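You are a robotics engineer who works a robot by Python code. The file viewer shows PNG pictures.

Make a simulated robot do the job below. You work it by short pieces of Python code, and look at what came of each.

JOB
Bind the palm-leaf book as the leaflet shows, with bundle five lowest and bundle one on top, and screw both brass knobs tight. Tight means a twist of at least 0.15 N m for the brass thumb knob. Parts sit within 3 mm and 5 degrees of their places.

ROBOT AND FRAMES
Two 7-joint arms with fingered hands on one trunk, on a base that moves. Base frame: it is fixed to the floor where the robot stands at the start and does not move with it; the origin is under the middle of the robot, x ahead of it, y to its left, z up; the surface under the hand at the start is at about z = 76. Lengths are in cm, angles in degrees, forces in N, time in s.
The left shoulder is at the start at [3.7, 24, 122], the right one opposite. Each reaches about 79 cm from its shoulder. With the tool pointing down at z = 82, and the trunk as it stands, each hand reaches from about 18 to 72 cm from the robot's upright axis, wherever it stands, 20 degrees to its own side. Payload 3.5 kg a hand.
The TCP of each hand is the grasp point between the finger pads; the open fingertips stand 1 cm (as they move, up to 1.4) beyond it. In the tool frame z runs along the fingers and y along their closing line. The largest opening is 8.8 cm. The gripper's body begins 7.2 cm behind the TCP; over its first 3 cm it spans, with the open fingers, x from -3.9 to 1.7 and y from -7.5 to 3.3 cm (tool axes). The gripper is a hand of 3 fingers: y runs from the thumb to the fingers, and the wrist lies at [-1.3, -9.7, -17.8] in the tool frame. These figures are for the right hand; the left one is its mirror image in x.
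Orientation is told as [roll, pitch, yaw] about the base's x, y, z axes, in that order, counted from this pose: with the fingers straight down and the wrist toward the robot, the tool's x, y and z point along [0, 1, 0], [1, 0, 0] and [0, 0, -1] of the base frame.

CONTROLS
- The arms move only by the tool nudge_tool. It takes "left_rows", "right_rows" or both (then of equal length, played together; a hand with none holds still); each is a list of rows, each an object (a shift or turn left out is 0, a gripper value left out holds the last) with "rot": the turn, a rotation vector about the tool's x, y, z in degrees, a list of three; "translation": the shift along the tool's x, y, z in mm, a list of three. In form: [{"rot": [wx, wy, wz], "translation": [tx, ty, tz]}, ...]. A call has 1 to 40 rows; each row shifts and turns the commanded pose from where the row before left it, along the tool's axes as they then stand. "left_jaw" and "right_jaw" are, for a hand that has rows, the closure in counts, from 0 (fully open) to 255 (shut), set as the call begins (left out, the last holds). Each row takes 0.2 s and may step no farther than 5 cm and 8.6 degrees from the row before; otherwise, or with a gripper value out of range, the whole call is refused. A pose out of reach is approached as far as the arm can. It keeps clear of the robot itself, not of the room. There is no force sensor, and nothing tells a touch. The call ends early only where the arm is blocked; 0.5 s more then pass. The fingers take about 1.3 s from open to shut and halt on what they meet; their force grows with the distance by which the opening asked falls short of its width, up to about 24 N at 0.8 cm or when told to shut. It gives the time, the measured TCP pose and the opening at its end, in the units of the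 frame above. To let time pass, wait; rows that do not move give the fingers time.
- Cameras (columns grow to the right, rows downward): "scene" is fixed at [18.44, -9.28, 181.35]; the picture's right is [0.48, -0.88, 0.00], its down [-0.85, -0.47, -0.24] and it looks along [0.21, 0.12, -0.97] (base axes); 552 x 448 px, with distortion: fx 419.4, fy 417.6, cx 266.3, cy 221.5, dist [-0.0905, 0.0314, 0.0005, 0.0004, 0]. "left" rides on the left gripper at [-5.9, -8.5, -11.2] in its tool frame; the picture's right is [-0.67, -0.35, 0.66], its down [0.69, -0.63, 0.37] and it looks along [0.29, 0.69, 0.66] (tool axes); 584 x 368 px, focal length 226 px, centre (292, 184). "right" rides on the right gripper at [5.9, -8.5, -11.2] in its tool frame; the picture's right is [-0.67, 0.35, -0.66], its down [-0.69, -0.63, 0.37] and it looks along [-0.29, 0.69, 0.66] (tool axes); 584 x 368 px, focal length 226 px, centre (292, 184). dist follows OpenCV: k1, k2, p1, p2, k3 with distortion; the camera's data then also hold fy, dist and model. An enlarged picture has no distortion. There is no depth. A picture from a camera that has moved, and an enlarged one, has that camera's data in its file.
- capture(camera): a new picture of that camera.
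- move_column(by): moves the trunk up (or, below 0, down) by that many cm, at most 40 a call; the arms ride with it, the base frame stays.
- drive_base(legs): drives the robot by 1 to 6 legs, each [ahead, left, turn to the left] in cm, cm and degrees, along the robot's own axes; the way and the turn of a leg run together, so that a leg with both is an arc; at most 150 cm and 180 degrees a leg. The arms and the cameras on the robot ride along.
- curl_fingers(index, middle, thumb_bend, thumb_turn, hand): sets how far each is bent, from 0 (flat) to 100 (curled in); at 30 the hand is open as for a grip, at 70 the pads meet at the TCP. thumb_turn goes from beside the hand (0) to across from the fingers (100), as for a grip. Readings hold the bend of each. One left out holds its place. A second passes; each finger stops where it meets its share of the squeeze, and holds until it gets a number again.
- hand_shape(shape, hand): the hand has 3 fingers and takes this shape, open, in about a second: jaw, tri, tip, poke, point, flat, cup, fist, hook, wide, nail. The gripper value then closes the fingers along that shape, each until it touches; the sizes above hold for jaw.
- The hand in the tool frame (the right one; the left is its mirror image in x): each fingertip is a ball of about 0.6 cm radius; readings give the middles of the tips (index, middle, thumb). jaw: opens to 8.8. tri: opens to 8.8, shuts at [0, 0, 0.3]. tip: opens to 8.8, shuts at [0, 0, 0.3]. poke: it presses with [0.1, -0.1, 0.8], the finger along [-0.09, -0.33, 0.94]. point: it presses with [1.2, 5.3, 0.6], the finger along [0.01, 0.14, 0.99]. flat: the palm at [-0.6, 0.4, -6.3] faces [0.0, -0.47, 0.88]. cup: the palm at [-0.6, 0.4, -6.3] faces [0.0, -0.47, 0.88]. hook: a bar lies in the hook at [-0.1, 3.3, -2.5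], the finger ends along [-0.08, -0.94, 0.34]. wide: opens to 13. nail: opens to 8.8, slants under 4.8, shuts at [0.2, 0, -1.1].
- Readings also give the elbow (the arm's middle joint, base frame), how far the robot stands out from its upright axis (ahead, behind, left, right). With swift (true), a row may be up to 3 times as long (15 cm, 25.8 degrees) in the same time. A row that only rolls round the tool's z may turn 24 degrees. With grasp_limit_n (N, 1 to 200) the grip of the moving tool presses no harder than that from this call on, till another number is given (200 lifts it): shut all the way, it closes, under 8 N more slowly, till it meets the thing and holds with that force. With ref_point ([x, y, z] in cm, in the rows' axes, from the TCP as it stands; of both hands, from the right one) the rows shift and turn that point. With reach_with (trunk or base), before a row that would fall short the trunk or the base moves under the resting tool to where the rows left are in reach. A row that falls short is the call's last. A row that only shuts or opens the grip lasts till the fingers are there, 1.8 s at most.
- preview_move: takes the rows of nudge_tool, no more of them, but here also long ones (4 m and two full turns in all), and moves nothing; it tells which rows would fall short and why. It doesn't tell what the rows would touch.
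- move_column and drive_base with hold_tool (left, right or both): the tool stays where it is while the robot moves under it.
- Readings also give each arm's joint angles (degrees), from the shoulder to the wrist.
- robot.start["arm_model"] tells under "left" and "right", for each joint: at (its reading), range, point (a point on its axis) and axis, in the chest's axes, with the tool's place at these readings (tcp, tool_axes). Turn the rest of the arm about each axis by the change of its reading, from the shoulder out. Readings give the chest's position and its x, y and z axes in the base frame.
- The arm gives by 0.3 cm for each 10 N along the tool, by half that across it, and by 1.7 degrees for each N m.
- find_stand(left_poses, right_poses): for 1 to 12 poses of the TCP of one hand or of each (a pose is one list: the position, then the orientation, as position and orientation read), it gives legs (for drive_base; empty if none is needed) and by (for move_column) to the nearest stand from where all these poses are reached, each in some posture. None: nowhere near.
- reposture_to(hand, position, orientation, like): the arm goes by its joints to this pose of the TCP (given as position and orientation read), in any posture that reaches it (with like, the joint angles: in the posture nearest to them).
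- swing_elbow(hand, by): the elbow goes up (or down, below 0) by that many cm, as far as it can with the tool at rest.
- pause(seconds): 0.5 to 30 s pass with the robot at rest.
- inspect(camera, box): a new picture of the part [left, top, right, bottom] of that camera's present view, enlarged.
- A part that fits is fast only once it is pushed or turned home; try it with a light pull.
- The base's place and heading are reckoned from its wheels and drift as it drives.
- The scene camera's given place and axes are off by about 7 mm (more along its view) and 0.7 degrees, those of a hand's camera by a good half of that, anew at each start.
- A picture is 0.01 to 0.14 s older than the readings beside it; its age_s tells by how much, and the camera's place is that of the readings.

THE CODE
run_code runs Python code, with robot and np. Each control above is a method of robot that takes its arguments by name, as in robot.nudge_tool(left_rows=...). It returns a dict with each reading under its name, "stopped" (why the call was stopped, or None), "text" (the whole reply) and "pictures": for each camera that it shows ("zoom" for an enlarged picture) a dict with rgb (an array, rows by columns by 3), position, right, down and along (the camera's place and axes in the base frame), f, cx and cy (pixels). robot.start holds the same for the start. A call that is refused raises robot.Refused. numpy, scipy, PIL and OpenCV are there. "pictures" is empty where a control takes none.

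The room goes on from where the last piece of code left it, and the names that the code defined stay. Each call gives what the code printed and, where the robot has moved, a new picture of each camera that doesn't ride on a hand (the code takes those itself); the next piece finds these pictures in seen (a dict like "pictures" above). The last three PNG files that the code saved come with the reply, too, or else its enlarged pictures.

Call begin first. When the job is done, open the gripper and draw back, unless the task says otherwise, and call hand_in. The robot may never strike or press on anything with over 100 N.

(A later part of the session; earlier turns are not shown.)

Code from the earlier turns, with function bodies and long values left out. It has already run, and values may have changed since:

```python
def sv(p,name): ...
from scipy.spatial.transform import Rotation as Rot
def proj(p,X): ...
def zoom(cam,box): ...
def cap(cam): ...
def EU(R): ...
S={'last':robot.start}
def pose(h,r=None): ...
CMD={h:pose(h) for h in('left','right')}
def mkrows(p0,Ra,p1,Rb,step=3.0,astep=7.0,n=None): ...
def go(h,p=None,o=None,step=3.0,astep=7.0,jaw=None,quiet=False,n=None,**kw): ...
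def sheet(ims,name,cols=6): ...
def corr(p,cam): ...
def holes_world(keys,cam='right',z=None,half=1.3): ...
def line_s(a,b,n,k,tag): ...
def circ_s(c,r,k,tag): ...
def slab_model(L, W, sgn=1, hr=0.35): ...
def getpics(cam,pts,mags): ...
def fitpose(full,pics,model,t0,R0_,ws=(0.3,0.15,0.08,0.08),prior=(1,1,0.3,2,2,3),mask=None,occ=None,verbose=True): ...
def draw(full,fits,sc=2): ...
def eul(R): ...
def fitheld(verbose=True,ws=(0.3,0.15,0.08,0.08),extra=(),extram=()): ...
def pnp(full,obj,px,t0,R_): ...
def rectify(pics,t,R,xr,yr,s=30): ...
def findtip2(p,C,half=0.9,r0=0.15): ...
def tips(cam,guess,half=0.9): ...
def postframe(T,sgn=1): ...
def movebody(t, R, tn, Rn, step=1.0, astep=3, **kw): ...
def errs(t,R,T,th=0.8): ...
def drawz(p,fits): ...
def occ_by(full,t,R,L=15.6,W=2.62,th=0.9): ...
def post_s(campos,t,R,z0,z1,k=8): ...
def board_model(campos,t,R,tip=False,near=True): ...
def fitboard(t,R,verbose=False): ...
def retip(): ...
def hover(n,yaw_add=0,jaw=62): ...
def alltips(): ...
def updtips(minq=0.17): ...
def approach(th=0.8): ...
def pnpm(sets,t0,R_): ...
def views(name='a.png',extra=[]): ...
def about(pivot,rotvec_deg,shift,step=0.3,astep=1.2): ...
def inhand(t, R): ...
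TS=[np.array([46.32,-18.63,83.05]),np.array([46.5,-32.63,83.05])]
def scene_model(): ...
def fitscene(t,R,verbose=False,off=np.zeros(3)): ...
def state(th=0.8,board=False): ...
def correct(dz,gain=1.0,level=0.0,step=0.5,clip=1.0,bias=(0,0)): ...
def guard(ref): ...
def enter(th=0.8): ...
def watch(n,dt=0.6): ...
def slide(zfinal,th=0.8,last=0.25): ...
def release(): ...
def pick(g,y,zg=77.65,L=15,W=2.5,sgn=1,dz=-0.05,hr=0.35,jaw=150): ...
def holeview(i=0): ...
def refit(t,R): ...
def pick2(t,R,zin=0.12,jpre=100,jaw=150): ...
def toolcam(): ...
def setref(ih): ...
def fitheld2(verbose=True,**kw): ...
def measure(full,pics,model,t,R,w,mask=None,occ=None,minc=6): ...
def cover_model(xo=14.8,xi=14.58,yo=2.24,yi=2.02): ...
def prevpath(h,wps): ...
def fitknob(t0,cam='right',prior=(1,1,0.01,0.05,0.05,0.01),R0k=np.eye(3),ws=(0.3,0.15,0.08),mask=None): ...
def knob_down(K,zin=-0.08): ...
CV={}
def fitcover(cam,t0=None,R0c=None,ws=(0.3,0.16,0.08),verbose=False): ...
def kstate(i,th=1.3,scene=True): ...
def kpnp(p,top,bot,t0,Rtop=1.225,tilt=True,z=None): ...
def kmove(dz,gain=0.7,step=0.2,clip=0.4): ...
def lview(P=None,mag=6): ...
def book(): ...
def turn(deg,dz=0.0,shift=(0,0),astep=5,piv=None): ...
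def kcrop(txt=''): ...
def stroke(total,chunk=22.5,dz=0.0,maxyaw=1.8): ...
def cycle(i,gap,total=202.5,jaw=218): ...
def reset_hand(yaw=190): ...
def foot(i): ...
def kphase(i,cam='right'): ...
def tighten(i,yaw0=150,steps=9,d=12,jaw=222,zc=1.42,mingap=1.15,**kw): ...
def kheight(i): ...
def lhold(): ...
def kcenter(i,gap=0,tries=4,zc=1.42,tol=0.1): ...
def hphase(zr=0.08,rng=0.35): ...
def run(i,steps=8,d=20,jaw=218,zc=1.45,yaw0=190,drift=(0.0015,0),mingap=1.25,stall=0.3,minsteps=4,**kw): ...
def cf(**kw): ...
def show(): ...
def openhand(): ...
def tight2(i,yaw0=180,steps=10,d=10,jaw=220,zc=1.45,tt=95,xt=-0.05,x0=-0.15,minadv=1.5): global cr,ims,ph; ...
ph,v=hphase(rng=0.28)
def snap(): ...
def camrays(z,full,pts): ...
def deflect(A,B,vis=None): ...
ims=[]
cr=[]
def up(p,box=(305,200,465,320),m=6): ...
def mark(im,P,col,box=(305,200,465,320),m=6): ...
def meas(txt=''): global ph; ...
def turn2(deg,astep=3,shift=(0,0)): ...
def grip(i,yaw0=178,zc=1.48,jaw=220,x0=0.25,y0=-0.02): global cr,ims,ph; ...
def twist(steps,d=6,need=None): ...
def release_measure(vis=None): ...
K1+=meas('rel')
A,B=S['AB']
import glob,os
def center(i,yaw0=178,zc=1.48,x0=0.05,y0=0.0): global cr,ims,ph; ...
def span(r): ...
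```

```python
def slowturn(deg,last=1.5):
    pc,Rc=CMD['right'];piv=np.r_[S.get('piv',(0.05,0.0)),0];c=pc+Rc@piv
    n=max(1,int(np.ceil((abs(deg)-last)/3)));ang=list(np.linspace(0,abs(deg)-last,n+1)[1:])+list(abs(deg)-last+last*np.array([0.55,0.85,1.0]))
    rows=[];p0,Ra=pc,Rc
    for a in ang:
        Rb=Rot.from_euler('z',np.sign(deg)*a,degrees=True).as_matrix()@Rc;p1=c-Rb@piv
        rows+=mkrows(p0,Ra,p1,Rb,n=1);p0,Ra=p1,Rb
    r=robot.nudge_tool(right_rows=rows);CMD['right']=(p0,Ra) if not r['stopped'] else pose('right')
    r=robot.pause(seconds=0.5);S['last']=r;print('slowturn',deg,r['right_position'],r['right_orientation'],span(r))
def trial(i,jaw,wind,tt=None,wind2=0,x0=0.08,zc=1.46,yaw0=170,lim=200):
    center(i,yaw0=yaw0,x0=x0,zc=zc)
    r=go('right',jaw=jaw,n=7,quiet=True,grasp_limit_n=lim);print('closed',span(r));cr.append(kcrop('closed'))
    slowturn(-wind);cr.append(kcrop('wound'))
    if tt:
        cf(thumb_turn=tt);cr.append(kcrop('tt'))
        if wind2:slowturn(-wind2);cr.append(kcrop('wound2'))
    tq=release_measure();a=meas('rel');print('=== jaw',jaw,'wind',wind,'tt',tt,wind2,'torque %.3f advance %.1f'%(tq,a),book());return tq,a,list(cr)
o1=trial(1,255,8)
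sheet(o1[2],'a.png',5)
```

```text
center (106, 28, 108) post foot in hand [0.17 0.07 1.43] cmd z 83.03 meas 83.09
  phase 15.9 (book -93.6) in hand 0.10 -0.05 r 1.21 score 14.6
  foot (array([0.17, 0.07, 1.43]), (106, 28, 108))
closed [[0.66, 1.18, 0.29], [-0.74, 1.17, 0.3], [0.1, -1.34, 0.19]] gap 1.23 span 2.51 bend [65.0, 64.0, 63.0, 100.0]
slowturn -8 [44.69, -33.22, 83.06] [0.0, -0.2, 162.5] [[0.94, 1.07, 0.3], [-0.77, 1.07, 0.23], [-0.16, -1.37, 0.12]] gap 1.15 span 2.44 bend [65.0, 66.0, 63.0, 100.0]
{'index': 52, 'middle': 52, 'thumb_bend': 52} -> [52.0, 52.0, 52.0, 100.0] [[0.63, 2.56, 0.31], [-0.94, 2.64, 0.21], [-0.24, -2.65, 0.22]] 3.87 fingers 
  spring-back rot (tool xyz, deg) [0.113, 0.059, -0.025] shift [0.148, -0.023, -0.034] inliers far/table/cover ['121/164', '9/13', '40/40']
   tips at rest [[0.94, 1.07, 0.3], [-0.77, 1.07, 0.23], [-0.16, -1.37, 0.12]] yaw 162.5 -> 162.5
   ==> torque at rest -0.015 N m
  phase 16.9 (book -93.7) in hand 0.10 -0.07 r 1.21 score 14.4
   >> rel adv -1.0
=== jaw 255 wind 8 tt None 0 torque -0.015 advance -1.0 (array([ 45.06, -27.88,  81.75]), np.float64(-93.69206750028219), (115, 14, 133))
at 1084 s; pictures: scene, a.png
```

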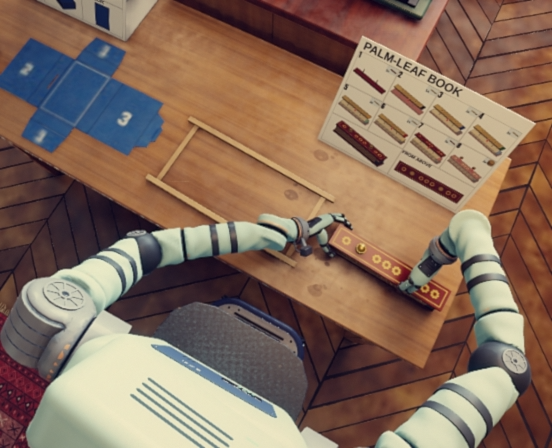

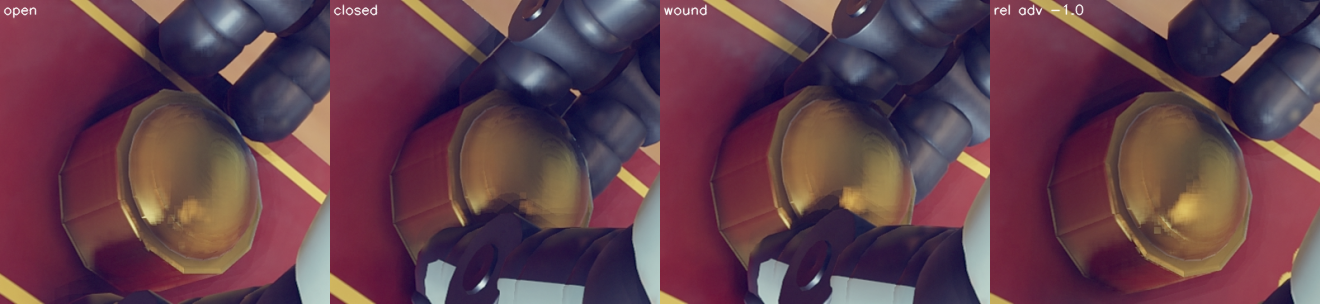

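```python
def stages(i,jaw,wind,tts,x0=0.15,zc=1.46,yaw0=170):
    center(i,yaw0=yaw0,x0=x0,zc=zc)
    r=go('right',jaw=jaw,n=7,quiet=True,grasp_limit_n=200);print('closed',span(r));cr.append(kcrop('closed'))
    slowturn(-wind);L=[('wound',snap(),S['last'])];meas('wound')
    for tt in tts:
        cf(thumb_turn=tt);r=robot.pause(seconds=0.5);L.append((tt,snap(),r));meas(f'tt{tt}')
        if r['right_fingertips'][2][0]-S['ih'][0]>0.55 or r['right_finger_gap']<0.7:break
    cf(index=52,middle=52,thumb_bend=52);robot.pause(seconds=0.5);B=snap()
    for n_,A,r in L:
        x=deflect(A,B);print('  **',n_,'torque %.3f Fx %.1f Fy %.1f Fz %.1f'%(x[2]/1.7,-x[3]/.015,-x[4]/.015,-x[5]/.03),span(r))
    meas('rel');print(book());show()
stages(1,255,16,[98,96,94,92,90])
```

```text
turn -> [44.87, -33.27, 83.35] [-0.2, -0.1, 166.5] 3.62 [[0.66, 2.43, 0.36], [-0.86, 2.39, 0.29], [0.0, -2.49, 0.14]] 
turn -> [44.76, -33.3, 83.28] [0.1, 0.0, 170.5] 3.62 [[0.66, 2.43, 0.36], [-0.86, 2.39, 0.29], [0.0, -2.49, 0.14]] 
  center (106, 28, 109) post foot in hand [0.15 0.11 1.54] cmd z 83.18 meas 83.28
  center (106, 28, 109) post foot in hand [0.16 0.11 1.55] cmd z 83.12 meas 83.32
  center (108, 28, 109) post foot in hand [-0.07  0.08  1.53] cmd z 83.05 meas 83.27
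  center (108, 28, 109) post foot in hand [-0.06  0.07  1.48] cmd z 83.00 meas 83.27
  phase 15.4 (book -93.7) in hand -0.09 -0.10 r 1.21 score 12.6
  phase 16.2 (book -93.7) in hand 0.06 -0.01 r 1.21 score 15.0
  phase 16.1 (book -93.7) in hand 0.18 -0.02 r 1.21 score 15.0
  foot (array([0.23, 0.13, 1.46]), (107, 28, 109))
closed [[0.76, 1.39, 0.38], [-0.52, 1.22, 0.26], [0.16, -1.43, 0.29]] gap 1.44 span 2.73 bend [63.0, 65.0, 61.0, 100.0]
slowturn -16 [44.73, -33.18, 83.2] [0.0, -0.2, 154.6] [[0.89, 1.31, 0.31], [-0.71, 1.14, 0.24], [-0.22, -1.33, 0.24]] gap 1.25 span 2.56 bend [63.0, 66.0, 62.0, 100.0]
  phase 15.3 (book -93.7) in hand 0.22 -0.05 r 1.22 score 10.0
   >> wound adv 0.9
{'thumb_turn': 98} -> [62.0, 68.0, 62.0, 99.0] [[0.85, 1.34, 0.3], [-0.68, 0.86, 0.22], [0.33, -1.41, 0.22]] 1.32 fingers 
  phase 21.9 (book -94.9) in hand 0.41 -0.17 r 1.22 score 7.2
   >> tt98 adv -6.7
{'thumb_turn': 96} -> [60.0, 73.0, 64.0, 97.0] [[0.91, 1.58, 0.34], [-0.86, 0.1, -0.18], [0.67, -1.2, 0.16]] 1.33 fingers 
  phase 8.1 (book -95.4) in hand 0.59 0.14 r 1.22 score 7.3
   >> tt96 adv 13.9
{'thumb_turn': 94} -> [59.0, 74.0, 64.0, 95.0] [[0.88, 1.7, 0.37], [-0.83, -0.11, -0.42], [0.95, -1.13, 0.26]] 1.4 fingers 
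  phase 24.2 (book -95.4) in hand 0.62 0.22 r 1.21 score 8.0
   >> tt94 adv 13.9
{'thumb_turn': 92} -> [58.0, 74.0, 65.0, 94.0] [[0.87, 1.74, 0.41], [-0.77, -0.17, -0.36], [1.09, -1.16, 0.0]] 1.4 fingers 
  phase 1.6 (book -95.4) in hand 0.61 0.27 r 1.17 score 6.2
   >> tt92 adv -7.4
{'index': 52, 'middle': 52, 'thumb_bend': 52} -> [52.0, 51.0, 53.0, 93.0] [[0.62, 2.54, 0.47], [-0.78, 2.75, 0.47], [1.15, -2.74, 0.17]] 3.72 fingers 
  spring-back rot (tool xyz, deg) [0.05, 0.108, -0.028] shift [-0.428, -0.284, -0.036] inliers far/table/cover ['83/154', '0/5', '4/37']
  ** wound torque -0.016 Fx 28.5 Fy 18.9 Fz 1.2 [[0.89, 1.31, 0.31], [-0.71, 1.14, 0.24], [-0.22, -1.33, 0.24]] gap 1.25 span 2.56 bend [63.0, 66.0, 62.0, 100.0]
  spring-back rot (tool xyz, deg) [0.074, 0.056, 0.297] shift [-0.035, -0.18, -0.025] inliers far/table/cover ['87/162', '0/8', '13/44']
  ** 98 torque 0.175 Fx 2.3 Fy 12.0 Fz 0.8 [[0.85, 1.34, 0.3], [-0.68, 0.86, 0.22], [0.48, -1.44, 0.14]] gap 1.32 span 2.54 bend [62.0, 68.0, 62.0, 99.0]
  spring-back rot (tool xyz, deg) [0.087, -0.016, 0.423] shift [0.181, 0.072, -0.016] inliers far/table/cover ['92/153', '0/9', '29/38']
  ** 96 torque 0.249 Fx -12.1 Fy -4.8 Fz 0.5 [[0.88, 1.7, 0.37], [-0.79, 0.01, -0.19], [0.67, -1.2, 0.16]] gap 1.33 span 2.05 bend [59.0, 73.0, 64.0, 97.0]
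  spring-back rot (tool xyz, deg) [0.104, -0.061, 0.239] shift [0.164, 0.165, -0.007] inliers far/table/cover ['77/155', '0/11', '22/40']
  ** 94 torque 0.141 Fx -10.9 Fy -11.0 Fz 0.2 [[0.88, 1.7, 0.37], [-0.83, -0.11, -0.42], [0.95, -1.13, 0.26]] gap 1.35 span 1.92 bend [58.0, 74.0, 65.0, 96.0]
  spring-back rot (tool xyz, deg) [0.153, -0.039, 0.199] shift [0.178, 0.216, -0.015] inliers far/table/cover ['72/156', '0/6', '13/37']
  ** 92 torque 0.117 Fx -11.9 Fy -14.4 Fz 0.5 [[0.87, 1.74, 0.41], [-0.77, -0.17, -0.36], [1.18, -1.06, 0.07]] gap 1.41 span 1.85 bend [58.0, 74.0, 65.0, 94.0]
  phase 3.2 (book -95.4) in hand 0.61 0.11 r 1.21 score 15.7
   >> rel adv -1.7
(array([ 44.82, -28.27,  81.75]), np.float64(-95.4234887042648), (118, 14, 135))
at 1104 s; pictures: scene, a.png, b.png
```

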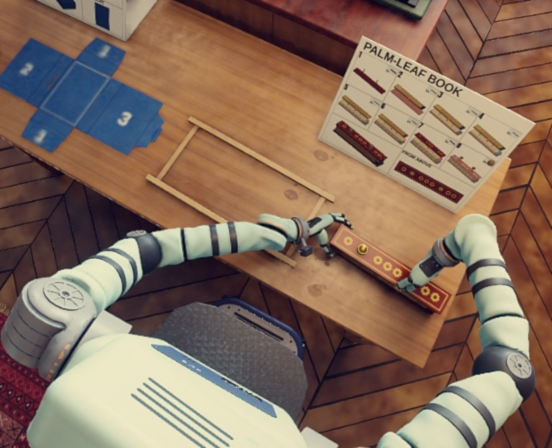

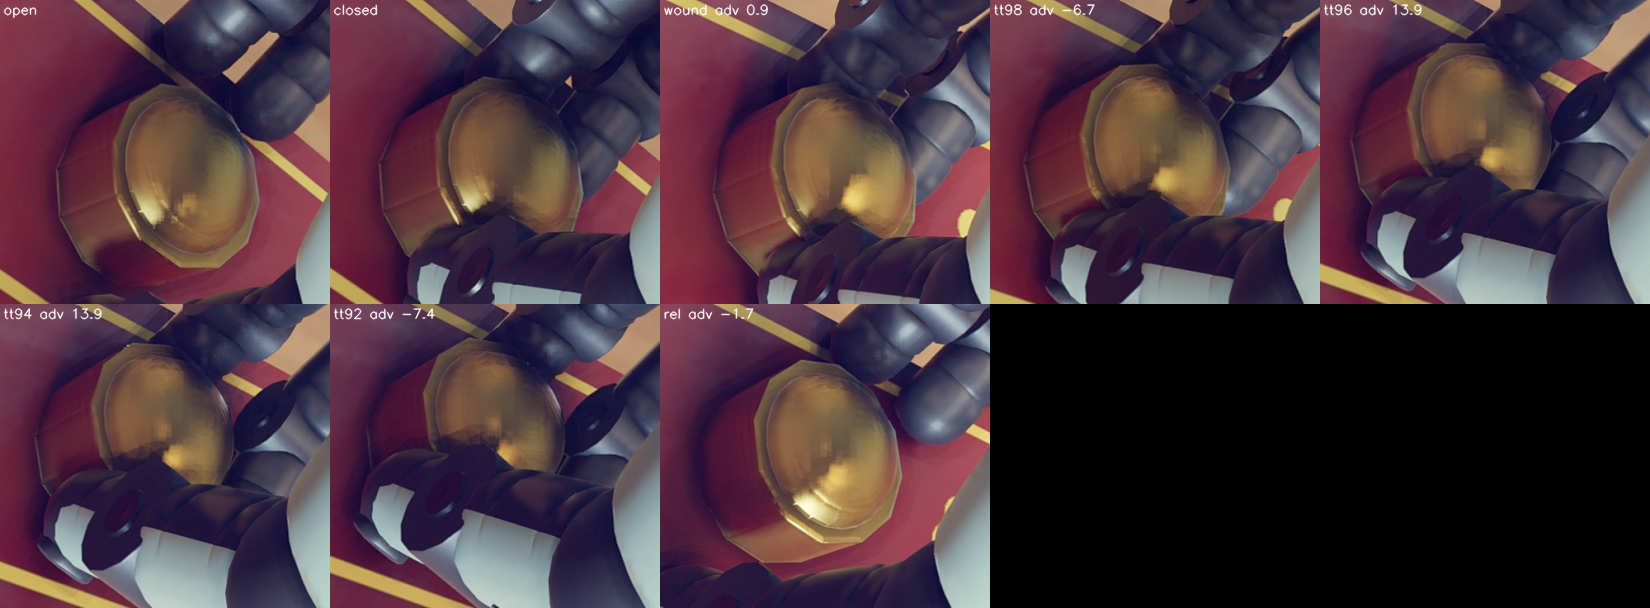

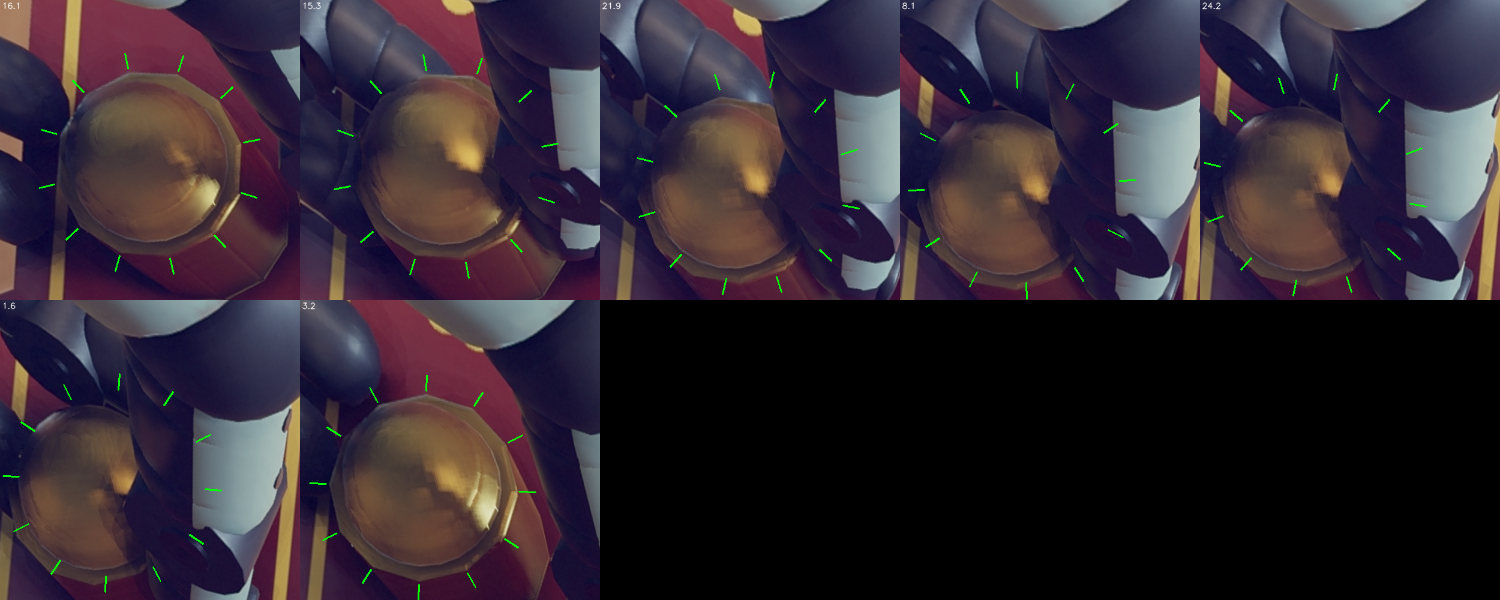

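```python
def seq(i,acts,jaw=255,x0=0.1,zc=1.46,yaw0=170):
    center(i,yaw0=yaw0,x0=x0,zc=zc);p0=ph
    r=go('right',jaw=jaw,n=7,quiet=True,grasp_limit_n=200);print('closed',span(r));cr.append(kcrop('closed'));L=[]
    for kind,v in acts:
        if kind=='w':slowturn(-v)
        elif kind=='x':
            pc,Rc=CMD['right'];go('right',pc+Rc@np.array([v,0,0]),step=0.15,quiet=True);S['last']=robot.pause(seconds=0.5)
        else:cf(thumb_turn=v);S['last']=robot.pause(seconds=0.5)
        r=S['last'];L.append((f'{kind}{v}',snap(),r,book()));meas(f'{kind}{v}');T=r['right_fingertips']
        if T[2][0]-S['ih'][0]>0.5 or T[1][1]<0.4 or r['right_finger_gap']<0.7:break
    cf(index=52,middle=52,thumb_bend=52);robot.pause(seconds=0.5);B=snap();b=book();S['L']=(L,B)
    for n_,A,r,bb in L:
        x=deflect(A,B);print('  **',n_,'torque %.3f Fx %.1f Fy %.1f Fz %.1f'%(x[2]/1.7,-x[3]/.015,-x[4]/.015,-x[5]/.03),'book moved since',np.round(b[0]-bb[0],2)[:2],'%.2f'%(b[1]-bb[1]))
    meas('rel');print('phase',round(p0,1),'->',round(ph,1),b);show()
pc,Rc=CMD['right'];go('right',pc+Rc@np.array([0.4,0,0]),jaw=150,step=0.3,quiet=True)
seq(1,[('w',16),('t',98),('w',5),('t',97)],x0=0.08)
```

```text
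turn -> [44.61, -33.53, 83.32] [0.1, -0.1, 162.5] 3.65 [[0.71, 2.4, 0.34], [-0.69, 2.3, 0.37], [0.15, -2.46, 0.32]] 
turn -> [44.62, -33.52, 83.37] [0.1, -0.3, 170.7] 3.65 [[0.71, 2.4, 0.34], [-0.69, 2.3, 0.37], [0.15, -2.46, 0.32]] 
  center (101, 26, 102) post foot in hand [0.28 0.35 1.58] cmd z 83.15 meas 83.37
  center (101, 26, 102) post foot in hand [0.21 0.17 1.47] cmd z 83.06 meas 83.24
  phase 3.6 (book -95.4) in hand 0.17 -0.01 r 1.21 score 14.8
  phase 3.3 (book -95.4) in hand 0.05 -0.03 r 1.20 score 14.7
  foot (array([0.06, 0.17, 1.52]), (102, 26, 103))
closed [[0.83, 1.38, 0.32], [-0.66, 1.41, 0.25], [0.12, -1.46, 0.12]] gap 1.51 span 2.85 bend [64.0, 63.0, 62.0, 100.0]
slowturn -16 [44.52, -33.77, 83.31] [0.0, -0.5, 154.7] [[0.84, 1.08, 0.31], [-0.76, 1.37, 0.28], [-0.08, -0.99, 0.11]] gap 1.24 span 2.21 bend [66.0, 63.0, 64.0, 100.0]
  phase 3.1 (book -95.5) in hand -0.02 0.02 r 1.21 score 8.6
   >> w16 adv 0.2
{'thumb_turn': 98} -> [65.0, 63.0, 64.0, 100.0] [[0.84, 1.08, 0.31], [-0.76, 1.37, 0.28], [0.27, -1.13, 0.2]] 0.75 fingers 
  phase 29.0 (book -95.6) in hand 0.03 0.01 r 1.21 score 7.2
   >> t98 adv 4.1
slowturn -5 [44.42, -33.91, 83.28] [0.1, -0.5, 149.9] [[0.84, 1.08, 0.31], [-0.69, 1.39, 0.25], [0.38, -1.13, 0.18]] gap 0.74 span 2.36 bend [65.0, 63.0, 64.0, 99.0]
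  phase 26.4 (book -95.7) in hand 0.04 0.03 r 1.20 score 7.6
   >> w5 adv 2.6
{'thumb_turn': 97} -> [65.0, 63.0, 64.0, 98.0] [[0.81, 1.15, 0.32], [-0.69, 1.39, 0.25], [0.44, -0.96, 0.01]] 0.71 fingers 
  phase 17.0 (book -95.7) in hand 0.23 0.27 r 1.19 score 6.9
   >> t97 adv 9.3
{'index': 52, 'middle': 52, 'thumb_bend': 52} -> [52.0, 52.0, 50.0, 98.0] [[0.58, 2.6, 0.4], [-0.79, 2.58, 0.27], [0.41, -2.85, 0.23]] 3.84 fingers 
  spring-back rot (tool xyz, deg) [0.166, 0.01, 5.278] shift [-0.074, 0.051, 0.066] inliers far/table/cover ['9/42', '0/2', '3/34']
  ** w16 torque 3.105 Fx 4.9 Fy -3.4 Fz -2.2 book moved since [ 0.01 -0.01] -0.14
  spring-back rot (tool xyz, deg) [0.09, -0.068, 5.565] shift [-0.006, 0.044, 0.061] inliers far/table/cover ['11/42', '0/1', '3/31']
  ** t98 torque 3.273 Fx 0.4 Fy -2.9 Fz -2.0 book moved since [ 0. -0.] -0.07
  spring-back rot (tool xyz, deg) [0.219, -0.065, 0.411] shift [-0.012, 0.031, 0.048] inliers far/table/cover ['147/178', '0/4', '40/40']
  ** w5 torque 0.242 Fx 0.8 Fy -2.0 Fz -1.6 book moved since [ 0.06 -0.01] 0.02
  spring-back rot (tool xyz, deg) [0.286, -0.08, 0.428] shift [0.05, 0.052, 0.038] inliers far/table/cover ['127/167', '0/2', '35/39']
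  ** t97 torque 0.252 Fx -3.3 Fy -3.5 Fz -1.3 book moved since [ 0.11 -0.01] 0.04
  phase 25.3 (book -95.6) in hand 0.02 0.04 r 1.21 score 15.4
   >> rel adv 21.7
phase 3.3 -> 25.3 (array([ 44.79, -28.23,  81.75]), np.float64(-95.63015125071861), (115, 14, 134))
at 1121 s; pictures: scene, a.png, b.png
```

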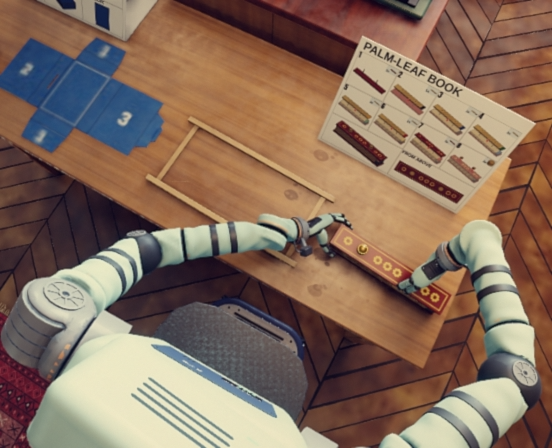

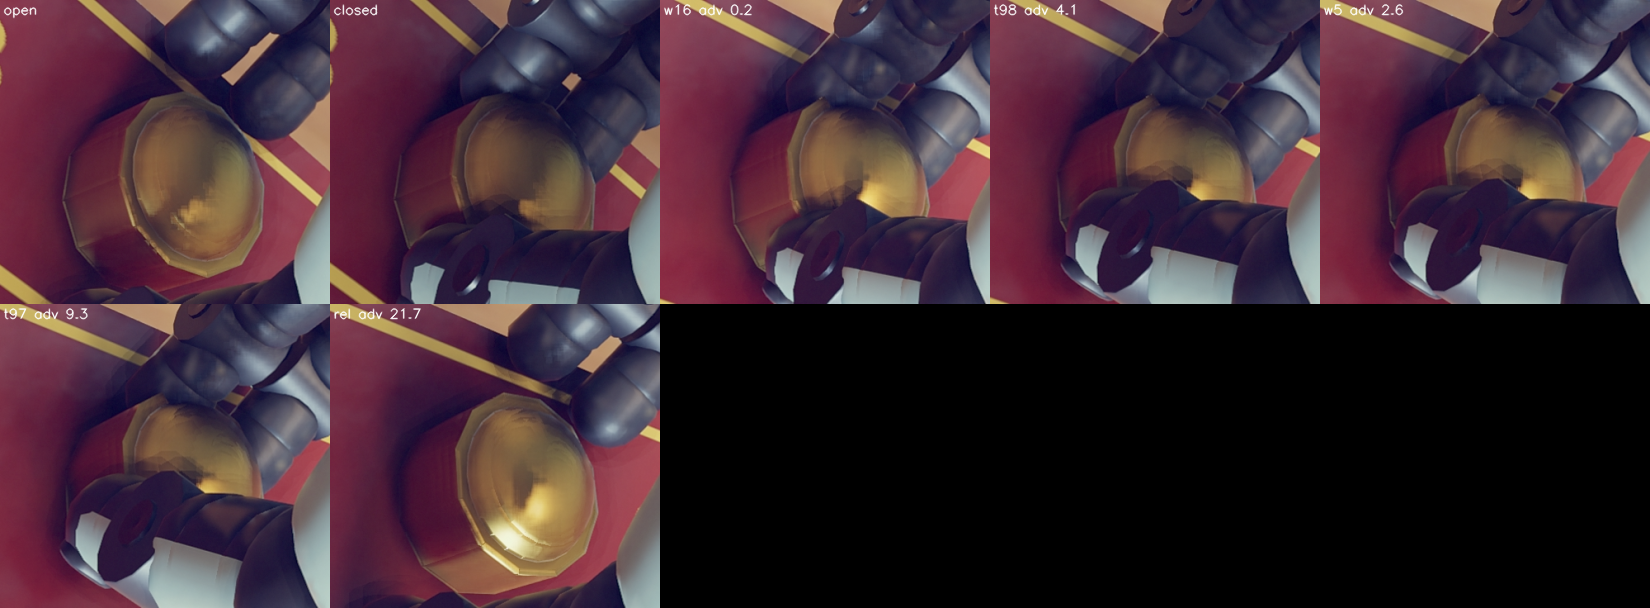

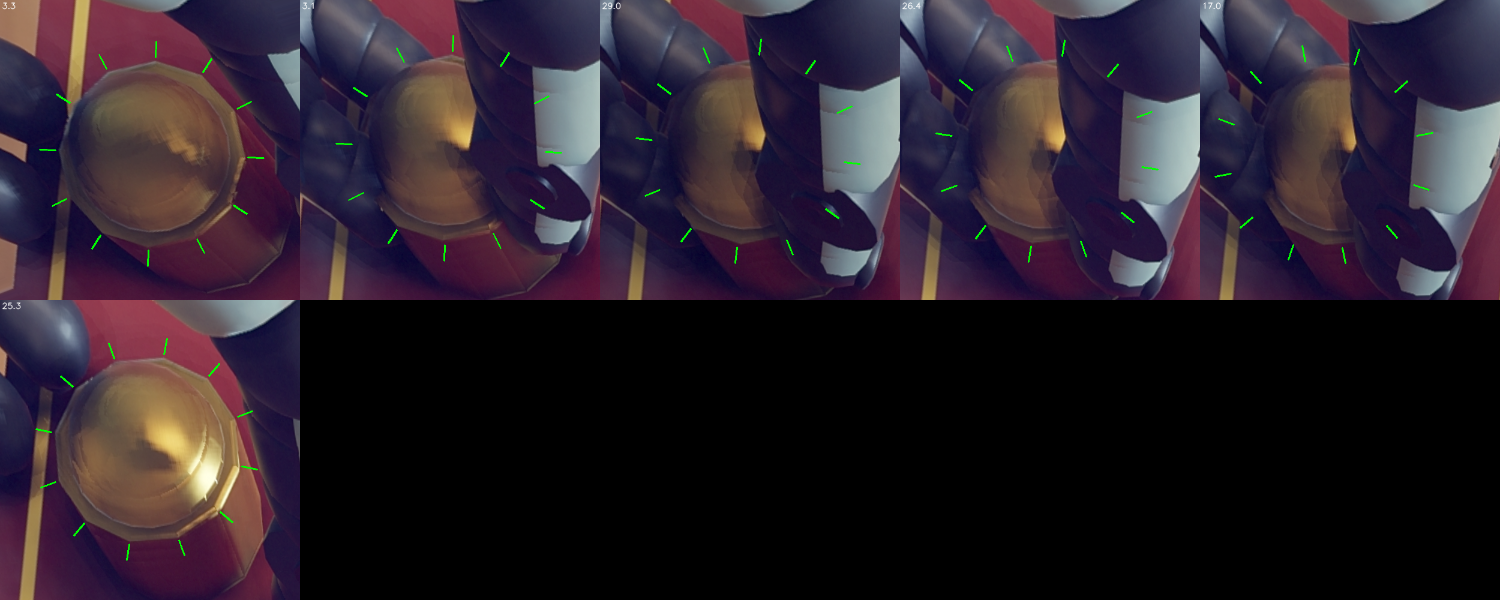

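```python
go('right',CMD['right'][0]+[0,0,3],jaw=150,step=0.6)
turn(20,astep=7)
b=book();d=TS[0]-TS[1]
go('right',CMD['right'][0]+[d[0],d[1],0],step=1.5);robot.pause(seconds=0.5)
CV['right']=(CV['scene'][0]+[0.02,0.37,0.1],CV['scene'][1])
ih,q=foot(0);print(ih,q)
assert np.abs(ih[:2]).max()<0.7 and 4<ih[2]<5
pc,Rc=CMD['right'];go('right',pc+Rc@np.array([ih[0]*0.7,(ih[1]-0.1)*0.7,ih[2]-1.8]),step=0.5)
seq(0,[('w',16),('t',98),('w',5),('w',6)],x0=0.08,yaw0=178)
```

```text
right t 1122.5 pos [44.28, -33.85, 86.44] ori [0.0, -0.3, 149.5] gap 3.7 cmd [ 44.45 -32.93  86.06] [  0.   0. 149.] j [63.4, 52.9, -76.9, 66.9, 150.7, -108.5, -93.6]  
turn -> [44.5, -33.9, 86.4] [-0.1, -0.3, 169.5] 3.7 [[0.71, 2.44, 0.37], [-0.8, 2.33, 0.33], [0.03, -2.39, 0.18]] 
right t 1125.9 pos [45.59, -19.73, 86.11] ori [0.0, -0.2, 169.4] gap 3.7 cmd [ 45.89 -18.84  86.06] [  0.   0. 169.] j [71.4, 30.8, -80.3, 57.5, 149.6, -115.6, -93.0]  
[-0.35  0.1   4.51] (78, 0, 78)
right t 1127.9 pos [45.69, -19.27, 83.57] ori [-0.1, -0.3, 169.4] gap 3.7 cmd [ 45.94 -18.6   83.34] [  0.   0. 169.] j [69.3, 26.9, -79.8, 51.2, 146.8, -114.9, -96.6]  
turn -> [45.68, -19.51, 83.9] [0.3, 0.0, 174.3] 3.7 [[0.71, 2.44, 0.37], [-0.8, 2.33, 0.33], [0.03, -2.39, 0.18]] 
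turn -> [45.7, -19.51, 83.88] [0.0, 0.3, 178.7] 3.7 [[0.71, 2.44, 0.37], [-0.8, 2.33, 0.33], [0.03, -2.39, 0.18]] 
  center (74, 4, 75) post foot in hand [0.37 0.2  2.04] cmd z 83.49 meas 83.88
  center (71, 4, 72) post foot in hand [0.07 0.2  1.55] cmd z 83.06 meas 83.18
  center (73, 5, 75) post foot in hand [0.07 0.06 1.46] cmd z 82.99 meas 83.17
  phase 12.7 (book -95.6) in hand 0.14 0.06 r 1.21 score 16.3
  foot (array([0.08, 0.06, 1.45]), (73, 5, 75))
closed [[0.75, 1.63, 0.35], [-0.81, 1.27, 0.29], [0.01, -1.36, 0.13]] gap 1.71 span 2.81 bend [61.0, 65.0, 62.0, 100.0]
slowturn -16 [45.57, -19.74, 83.1] [0.0, -0.1, 163.0] [[0.89, 1.4, 0.31], [-0.79, 1.29, 0.18], [-0.17, -1.31, 0.26]] gap 1.58 span 2.66 bend [63.0, 65.0, 62.0, 100.0]
  phase 12.4 (book -95.6) in hand 0.13 0.11 r 1.22 score 11.4
   >> w16 adv 0.3
{'thumb_turn': 98} -> [62.0, 66.0, 62.0, 100.0] [[0.81, 1.47, 0.37], [-0.78, 1.24, 0.2], [0.11, -1.35, 0.22]] 1.45 fingers 
  phase 8.9 (book -95.6) in hand 0.33 0.12 r 1.21 score 11.5
   >> t98 adv 3.4
slowturn -5 [45.56, -19.74, 83.12] [0.1, -0.3, 157.8] [[0.93, 1.5, 0.32], [-0.78, 1.24, 0.2], [0.16, -1.29, 0.26]] gap 1.45 span 2.66 bend [62.0, 66.0, 62.0, 100.0]
  phase 2.8 (book -95.8) in hand 0.36 0.12 r 1.22 score 12.3
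   >> w5 adv 6.1
slowturn -6 [45.56, -19.74, 83.15] [-0.1, 0.0, 152.1] [[0.93, 1.5, 0.32], [-0.78, 1.24, 0.2], [0.25, -1.32, 0.14]] gap 1.45 span 2.69 bend [62.0, 66.0, 62.0, 100.0]
  phase 0.5 (book -95.8) in hand 0.41 0.14 r 1.21 score 12.5
   >> w6 adv 2.3
{'index': 52, 'middle': 52, 'thumb_bend': 52} -> [52.0, 51.0, 52.0, 98.0] [[0.62, 2.6, 0.34], [-0.88, 2.59, 0.35], [0.35, -2.75, 0.36]] 3.83 fingers 
Traceback (most recent call last):
  File "code169", line 9, in <module>
    seq(0,[('w',16),('t',98),('w',5),('w',6)],x0=0.08,yaw0=178)
    ~~~^^^^^^^^^^^^^^^^^^^^^^^^^^^^^^^^^^^^^^^^^^^^^^^^^^^^^^^^
  File "code168", line 13, in seq
    x=deflect(A,B);print('  **',n_,'torque %.3f Fx %.1f Fy %.1f Fz %.1f'%(x[2]/1.7,-x[3]/.015,-x[4]/.015,-x[5]/.03),'book moved since',np.round(b[0]-bb[0],2)[:2],'%.2f'%(b[1]-bb[1]))
ValueError: need at least one array to concatenate
at 1145 s; pictures: scene, 7487_zoom.png, 7488_zoom.png, 7489_zoom.png
```

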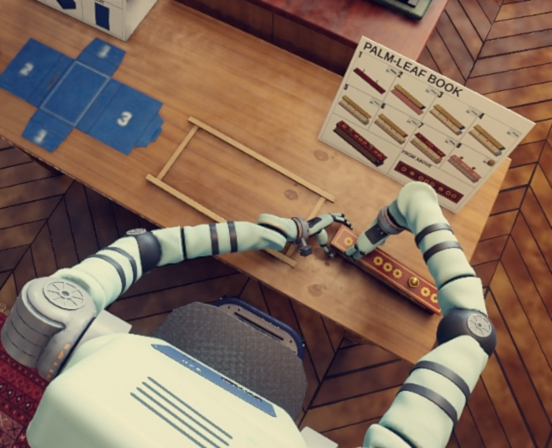

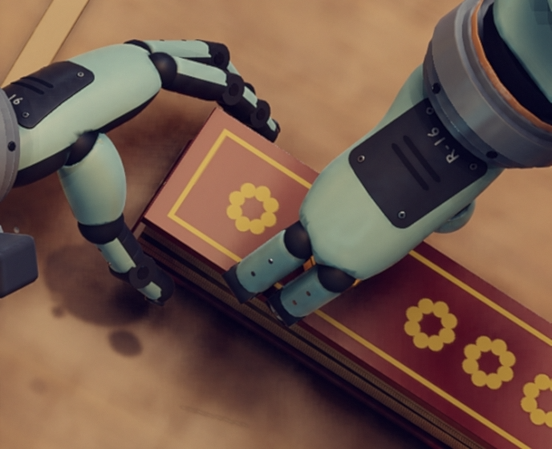

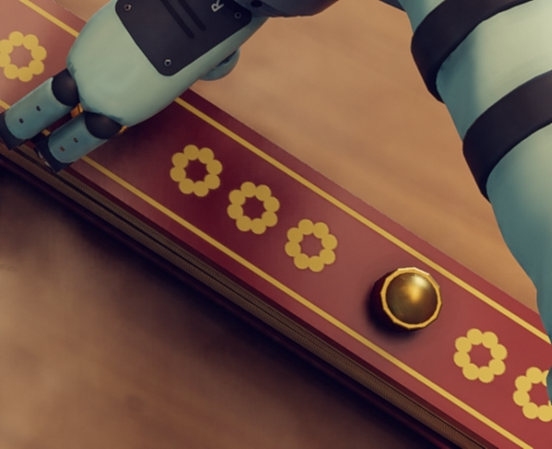

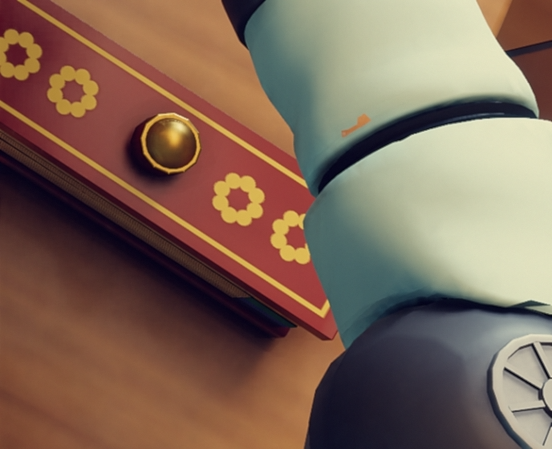

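```python
L,B=S['L'];x=deflect(L[-1][1],B,'c.png');print('torque %.3f'%(x[2]/1.7),L[-1][3],book())
meas('rel');show()
```

```text
spring-back rot (tool xyz, deg) [-0.036, 0.094, 0.715] shift [0.181, 0.086, -0.074] inliers far/table/cover ['63/107', '0/2', '71/74']
torque 0.421 (array([ 44.62, -28.4 ,  81.75]), np.float64(-95.78053394328951), (114, 14, 120)) (array([ 44.68, -28.39,  81.75]), np.float64(-95.68715111419021), (111, 14, 117))
  phase 29.5 (book -95.7) in hand 0.27 -0.00 r 1.21 score 16.4
   >> rel adv 1.0
at 1145 s; pictures: c.png, a.png, b.png
```

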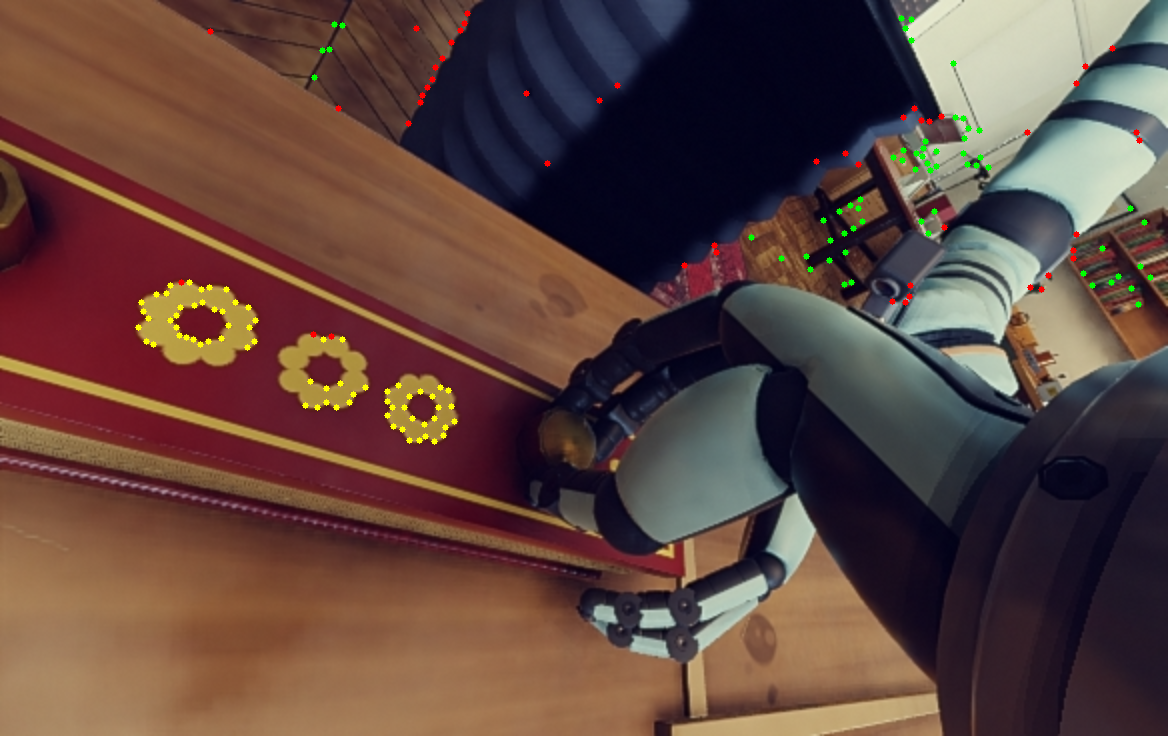

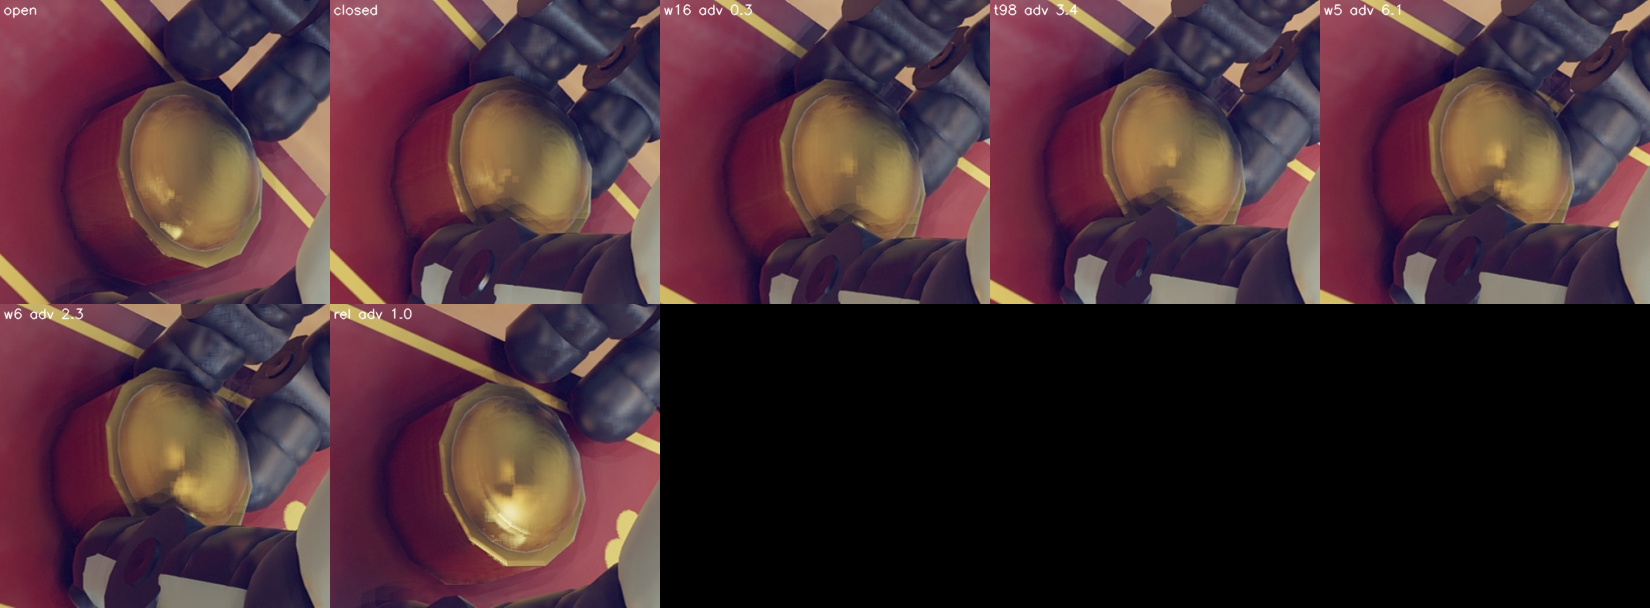

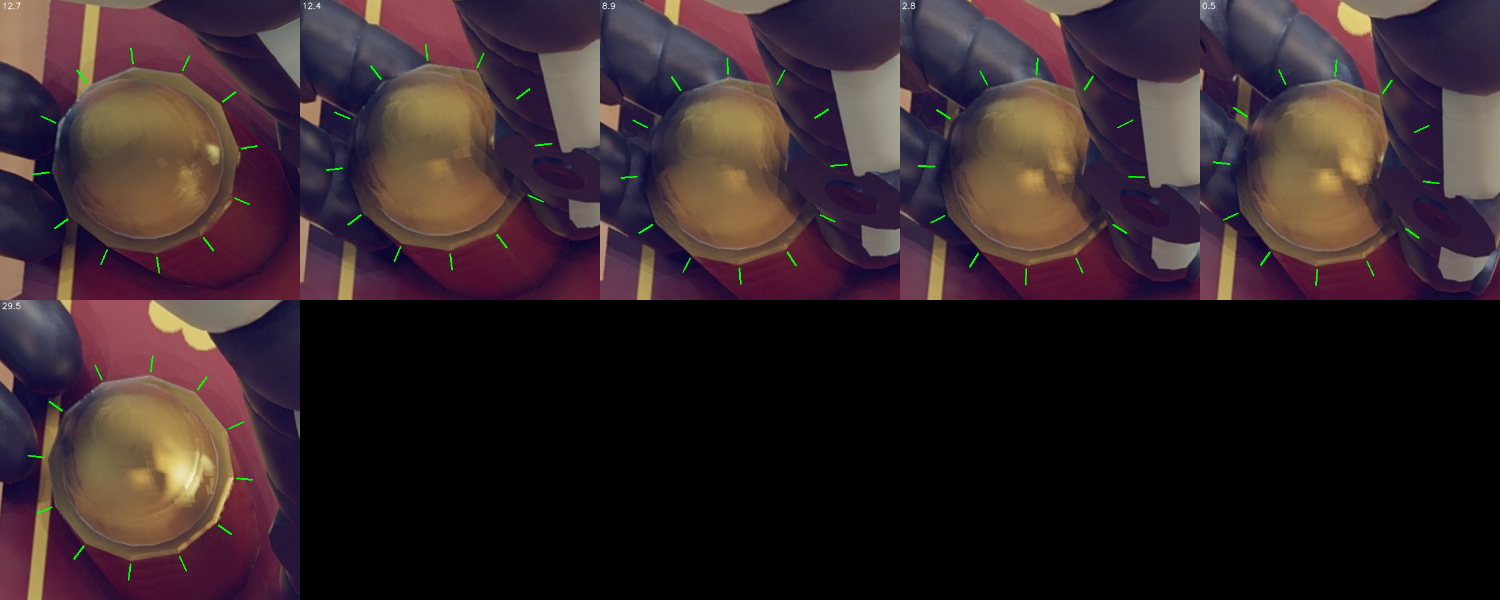

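```python
go('right',CMD['right'][0]+[0,0,5],jaw=120,step=0.8)
turn(-60,astep=8)
go('right',[42,-36,98],step=2.0)
p,Rl=lhold();print(p,EU(Rl),CMD['left'][0],book())
go('left',p,Rl,step=0.4,astep=2,jaw=45)
go('left',jaw=100,n=4,quiet=True);go('left',jaw=148,n=5);print(book(),S['last']['left_fingertips'])
sv(zoom('scene',[280,180,470,334]),'a.png');sv(cap('left'),'b.png')
```

```text
right t 1146.8 pos [45.5, -19.68, 88.32] ori [0.0, 0.0, 151.7] gap 4.57 cmd [ 45.75 -18.91  87.99] [  0.   0. 151.] j [70.7, 38.1, -78.2, 66.1, 149.4, -104.6, -82.1]  
turn -> [45.45, -19.84, 88.19] [0.3, -0.3, 91.2] 4.57 [[0.78, 2.85, 0.27], [-0.7, 2.9, 0.23], [-0.01, -2.96, 0.28]] 
right t 1151.5 pos [41.8, -36.8, 98.14] ori [0.1, -0.3, 91.4] gap 4.57 cmd [ 42. -36.  98.] [ 0.  0. 91.] j [60.2, 85.5, -69.8, 100.3, 149.1, -70.0, -59.2]  
[ 46.1  -15.08  79.14] [-50.     0.    -6.18] [ 45.67 -14.62  79.14] (array([ 44.69, -28.28,  81.75]), np.float64(-95.6893140494688), (127, 14, 145))
left t 1152.4 pos [46.2, -15.07, 79.12] ori [-50.3, -0.1, -6.0] gap 7.07 cmd [ 46.1  -15.08  79.14] [-50.     0.    -6.18] j [33.8, 14.9, -56.1, 73.9, 33.4, -22.9, 75.7]  
left t 1155.9 pos [46.29, -15.0, 79.15] ori [-50.3, 0.1, -6.0] gap 4.21 cmd [ 46.1  -15.08  79.14] [-50.     0.    -6.18] j [33.8, 14.9, -55.9, 73.8, 33.5, -23.2, 75.9]  
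(array([ 44.79, -28.39,  81.75]), np.float64(-96.20247913504939), (125, 14, 146)) [[-0.4, 2.72, 0.29], [0.92, 2.56, 0.32], [-0.14, -3.15, 0.22]]
at 1156 s; pictures: scene, a.png, b.png
```

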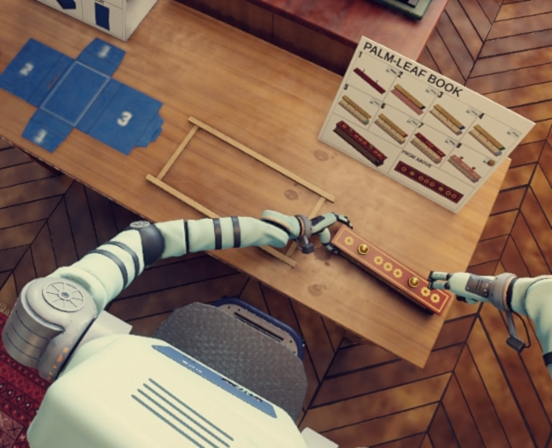

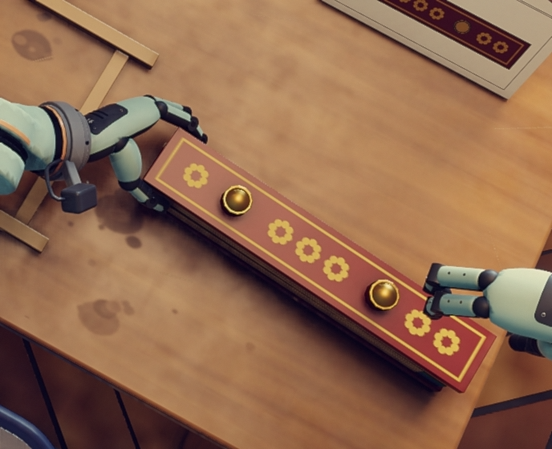

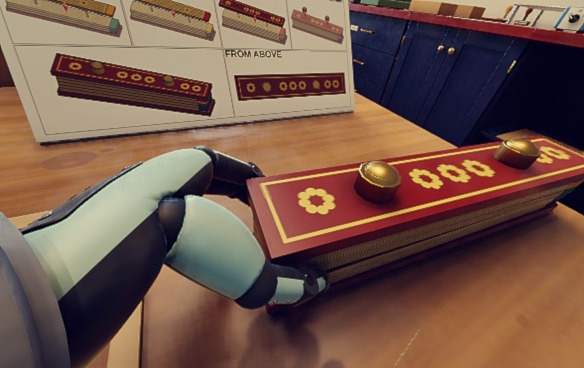

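```python
def lend(t,yaw):return t[:2]+Rot.from_euler('z',yaw,degrees=True).apply([-13.3,0,0])[:2]
tgt=lend(np.array([43.9,-26.4]),-94.4)
for k in range(4):
    t,yaw,q=book();e=tgt-lend(t,yaw);print(t,yaw,'left end error',e)
    if np.abs(e).max()<0.15:break
    d=e*min(1,1.2/np.linalg.norm(e))
    go('left',CMD['left'][0]+[d[0],d[1],0],step=0.2);robot.pause(seconds=0.5)
    if np.linalg.norm(book()[0][:2]-t[:2])<0.15*np.linalg.norm(d) and np.linalg.norm(d)>0.8:print('book does not follow');break
print(book(),S['last']['left_fingertips'])
sv(zoom('scene',[280,180,470,334]),'a.png');sv(cap('left'),'b.png')
```

```text
[ 44.8  -28.3   81.75] -96.19519130229382 left end error [-1.31  1.94]
left t 1157.3 pos [45.75, -14.1, 79.14] ori [-50.4, -0.1, -5.7] gap 4.22 cmd [ 45.43 -14.08  79.14] [-50.     0.    -6.18] j [32.0, 16.3, -55.3, 76.6, 32.9, -24.0, 76.1]  
[ 44.4  -27.58  81.75] -95.3426414300765 left end error [-0.72  1.2 ]
left t 1159.4 pos [45.23, -13.03, 79.16] ori [-50.2, 0.0, -5.6] gap 4.28 cmd [ 44.81 -13.06  79.14] [-50.     0.    -6.18] j [30.4, 18.2, -54.9, 79.5, 32.8, -24.5, 76.2]  
[ 44.61 -27.47  81.75] -94.93742488795121 left end error [-0.83  1.08]
left t 1161.4 pos [44.27, -12.14, 79.16] ori [-50.2, 0.0, -5.3] gap 4.28 cmd [ 44.08 -12.11  79.14] [-50.     0.    -6.18] j [28.5, 19.8, -54.2, 82.3, 32.3, -25.2, 76.3]  
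book does not follow
(array([ 43.88, -27.69,  81.75]), np.float64(-94.47122716035784), (30, 2, 38)) [[-0.51, 2.84, 0.24], [0.92, 2.56, 0.32], [0.08, -2.99, 0.16]]
at 1162 s; pictures: scene, a.png, b.png
```

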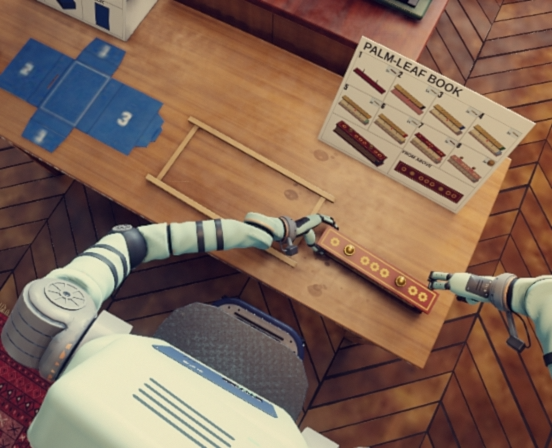

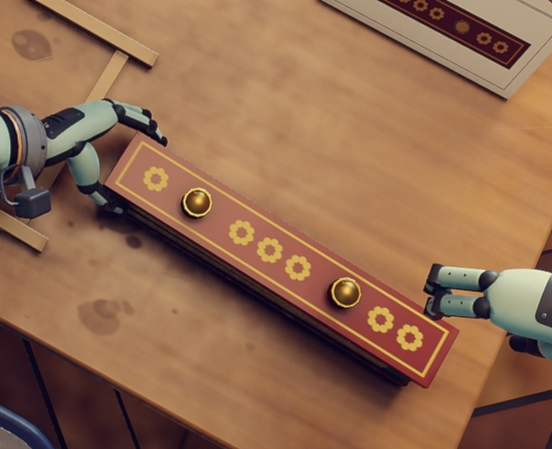

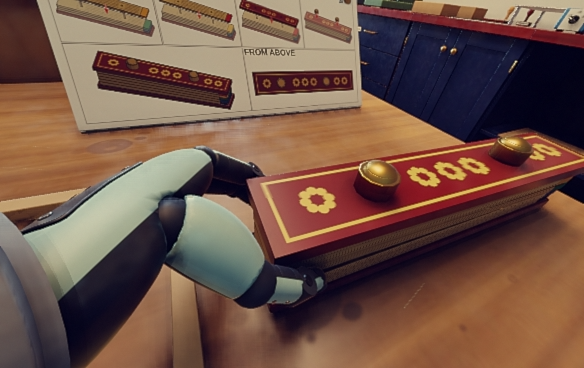

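```python
def reseed(c,yaws):
    best=None
    for dx in(-0.4,0,0.4):
        for dy in(-0.5,0,0.5):
            for yw in yaws:
                CV['scene']=(np.array([c[0]+dx,c[1]+dy,81.75]),Rot.from_euler('z',yw,degrees=True).as_matrix())
                b=book()
                if best is None or b[2][0]>best[0][2][0]:best=(b,CV['scene'])
                if b[2][0]>115:return b
    CV['scene']=best[1];return best[0]
pk=corr(cap('scene'),'scene')
def back(u,v,z):
    from scipy.optimize import least_squares as ls
    return ls(lambda x:proj(pk,np.array([x[0],x[1],z]))[0]-[u,v],[44,-26]).x
s=190/552
k0=back(280+197*s-0.33,180+202*s-0.33,83.15);k1=back(280+345*s-0.33,180+292*s-0.33,83.15);print(k0,k1)
yw=np.degrees(np.arctan2(*(k1-k0)[::-1]));c=k0+(k1-k0)*8.14/14.1;print(c,yw)
print(reseed(c,[yw]))
```

```text
[ 43.7  -16.87] [ 42.8 -30.7]
[ 43.18 -24.85] -93.70809804600323
(array([ 43.27, -25.56,  81.75]), np.float64(-94.46016419027052), (134, 14, 148))
at 1162 s; pictures: 7564_zoom.png, 7565_zoom.png, 7566_zoom.png
```

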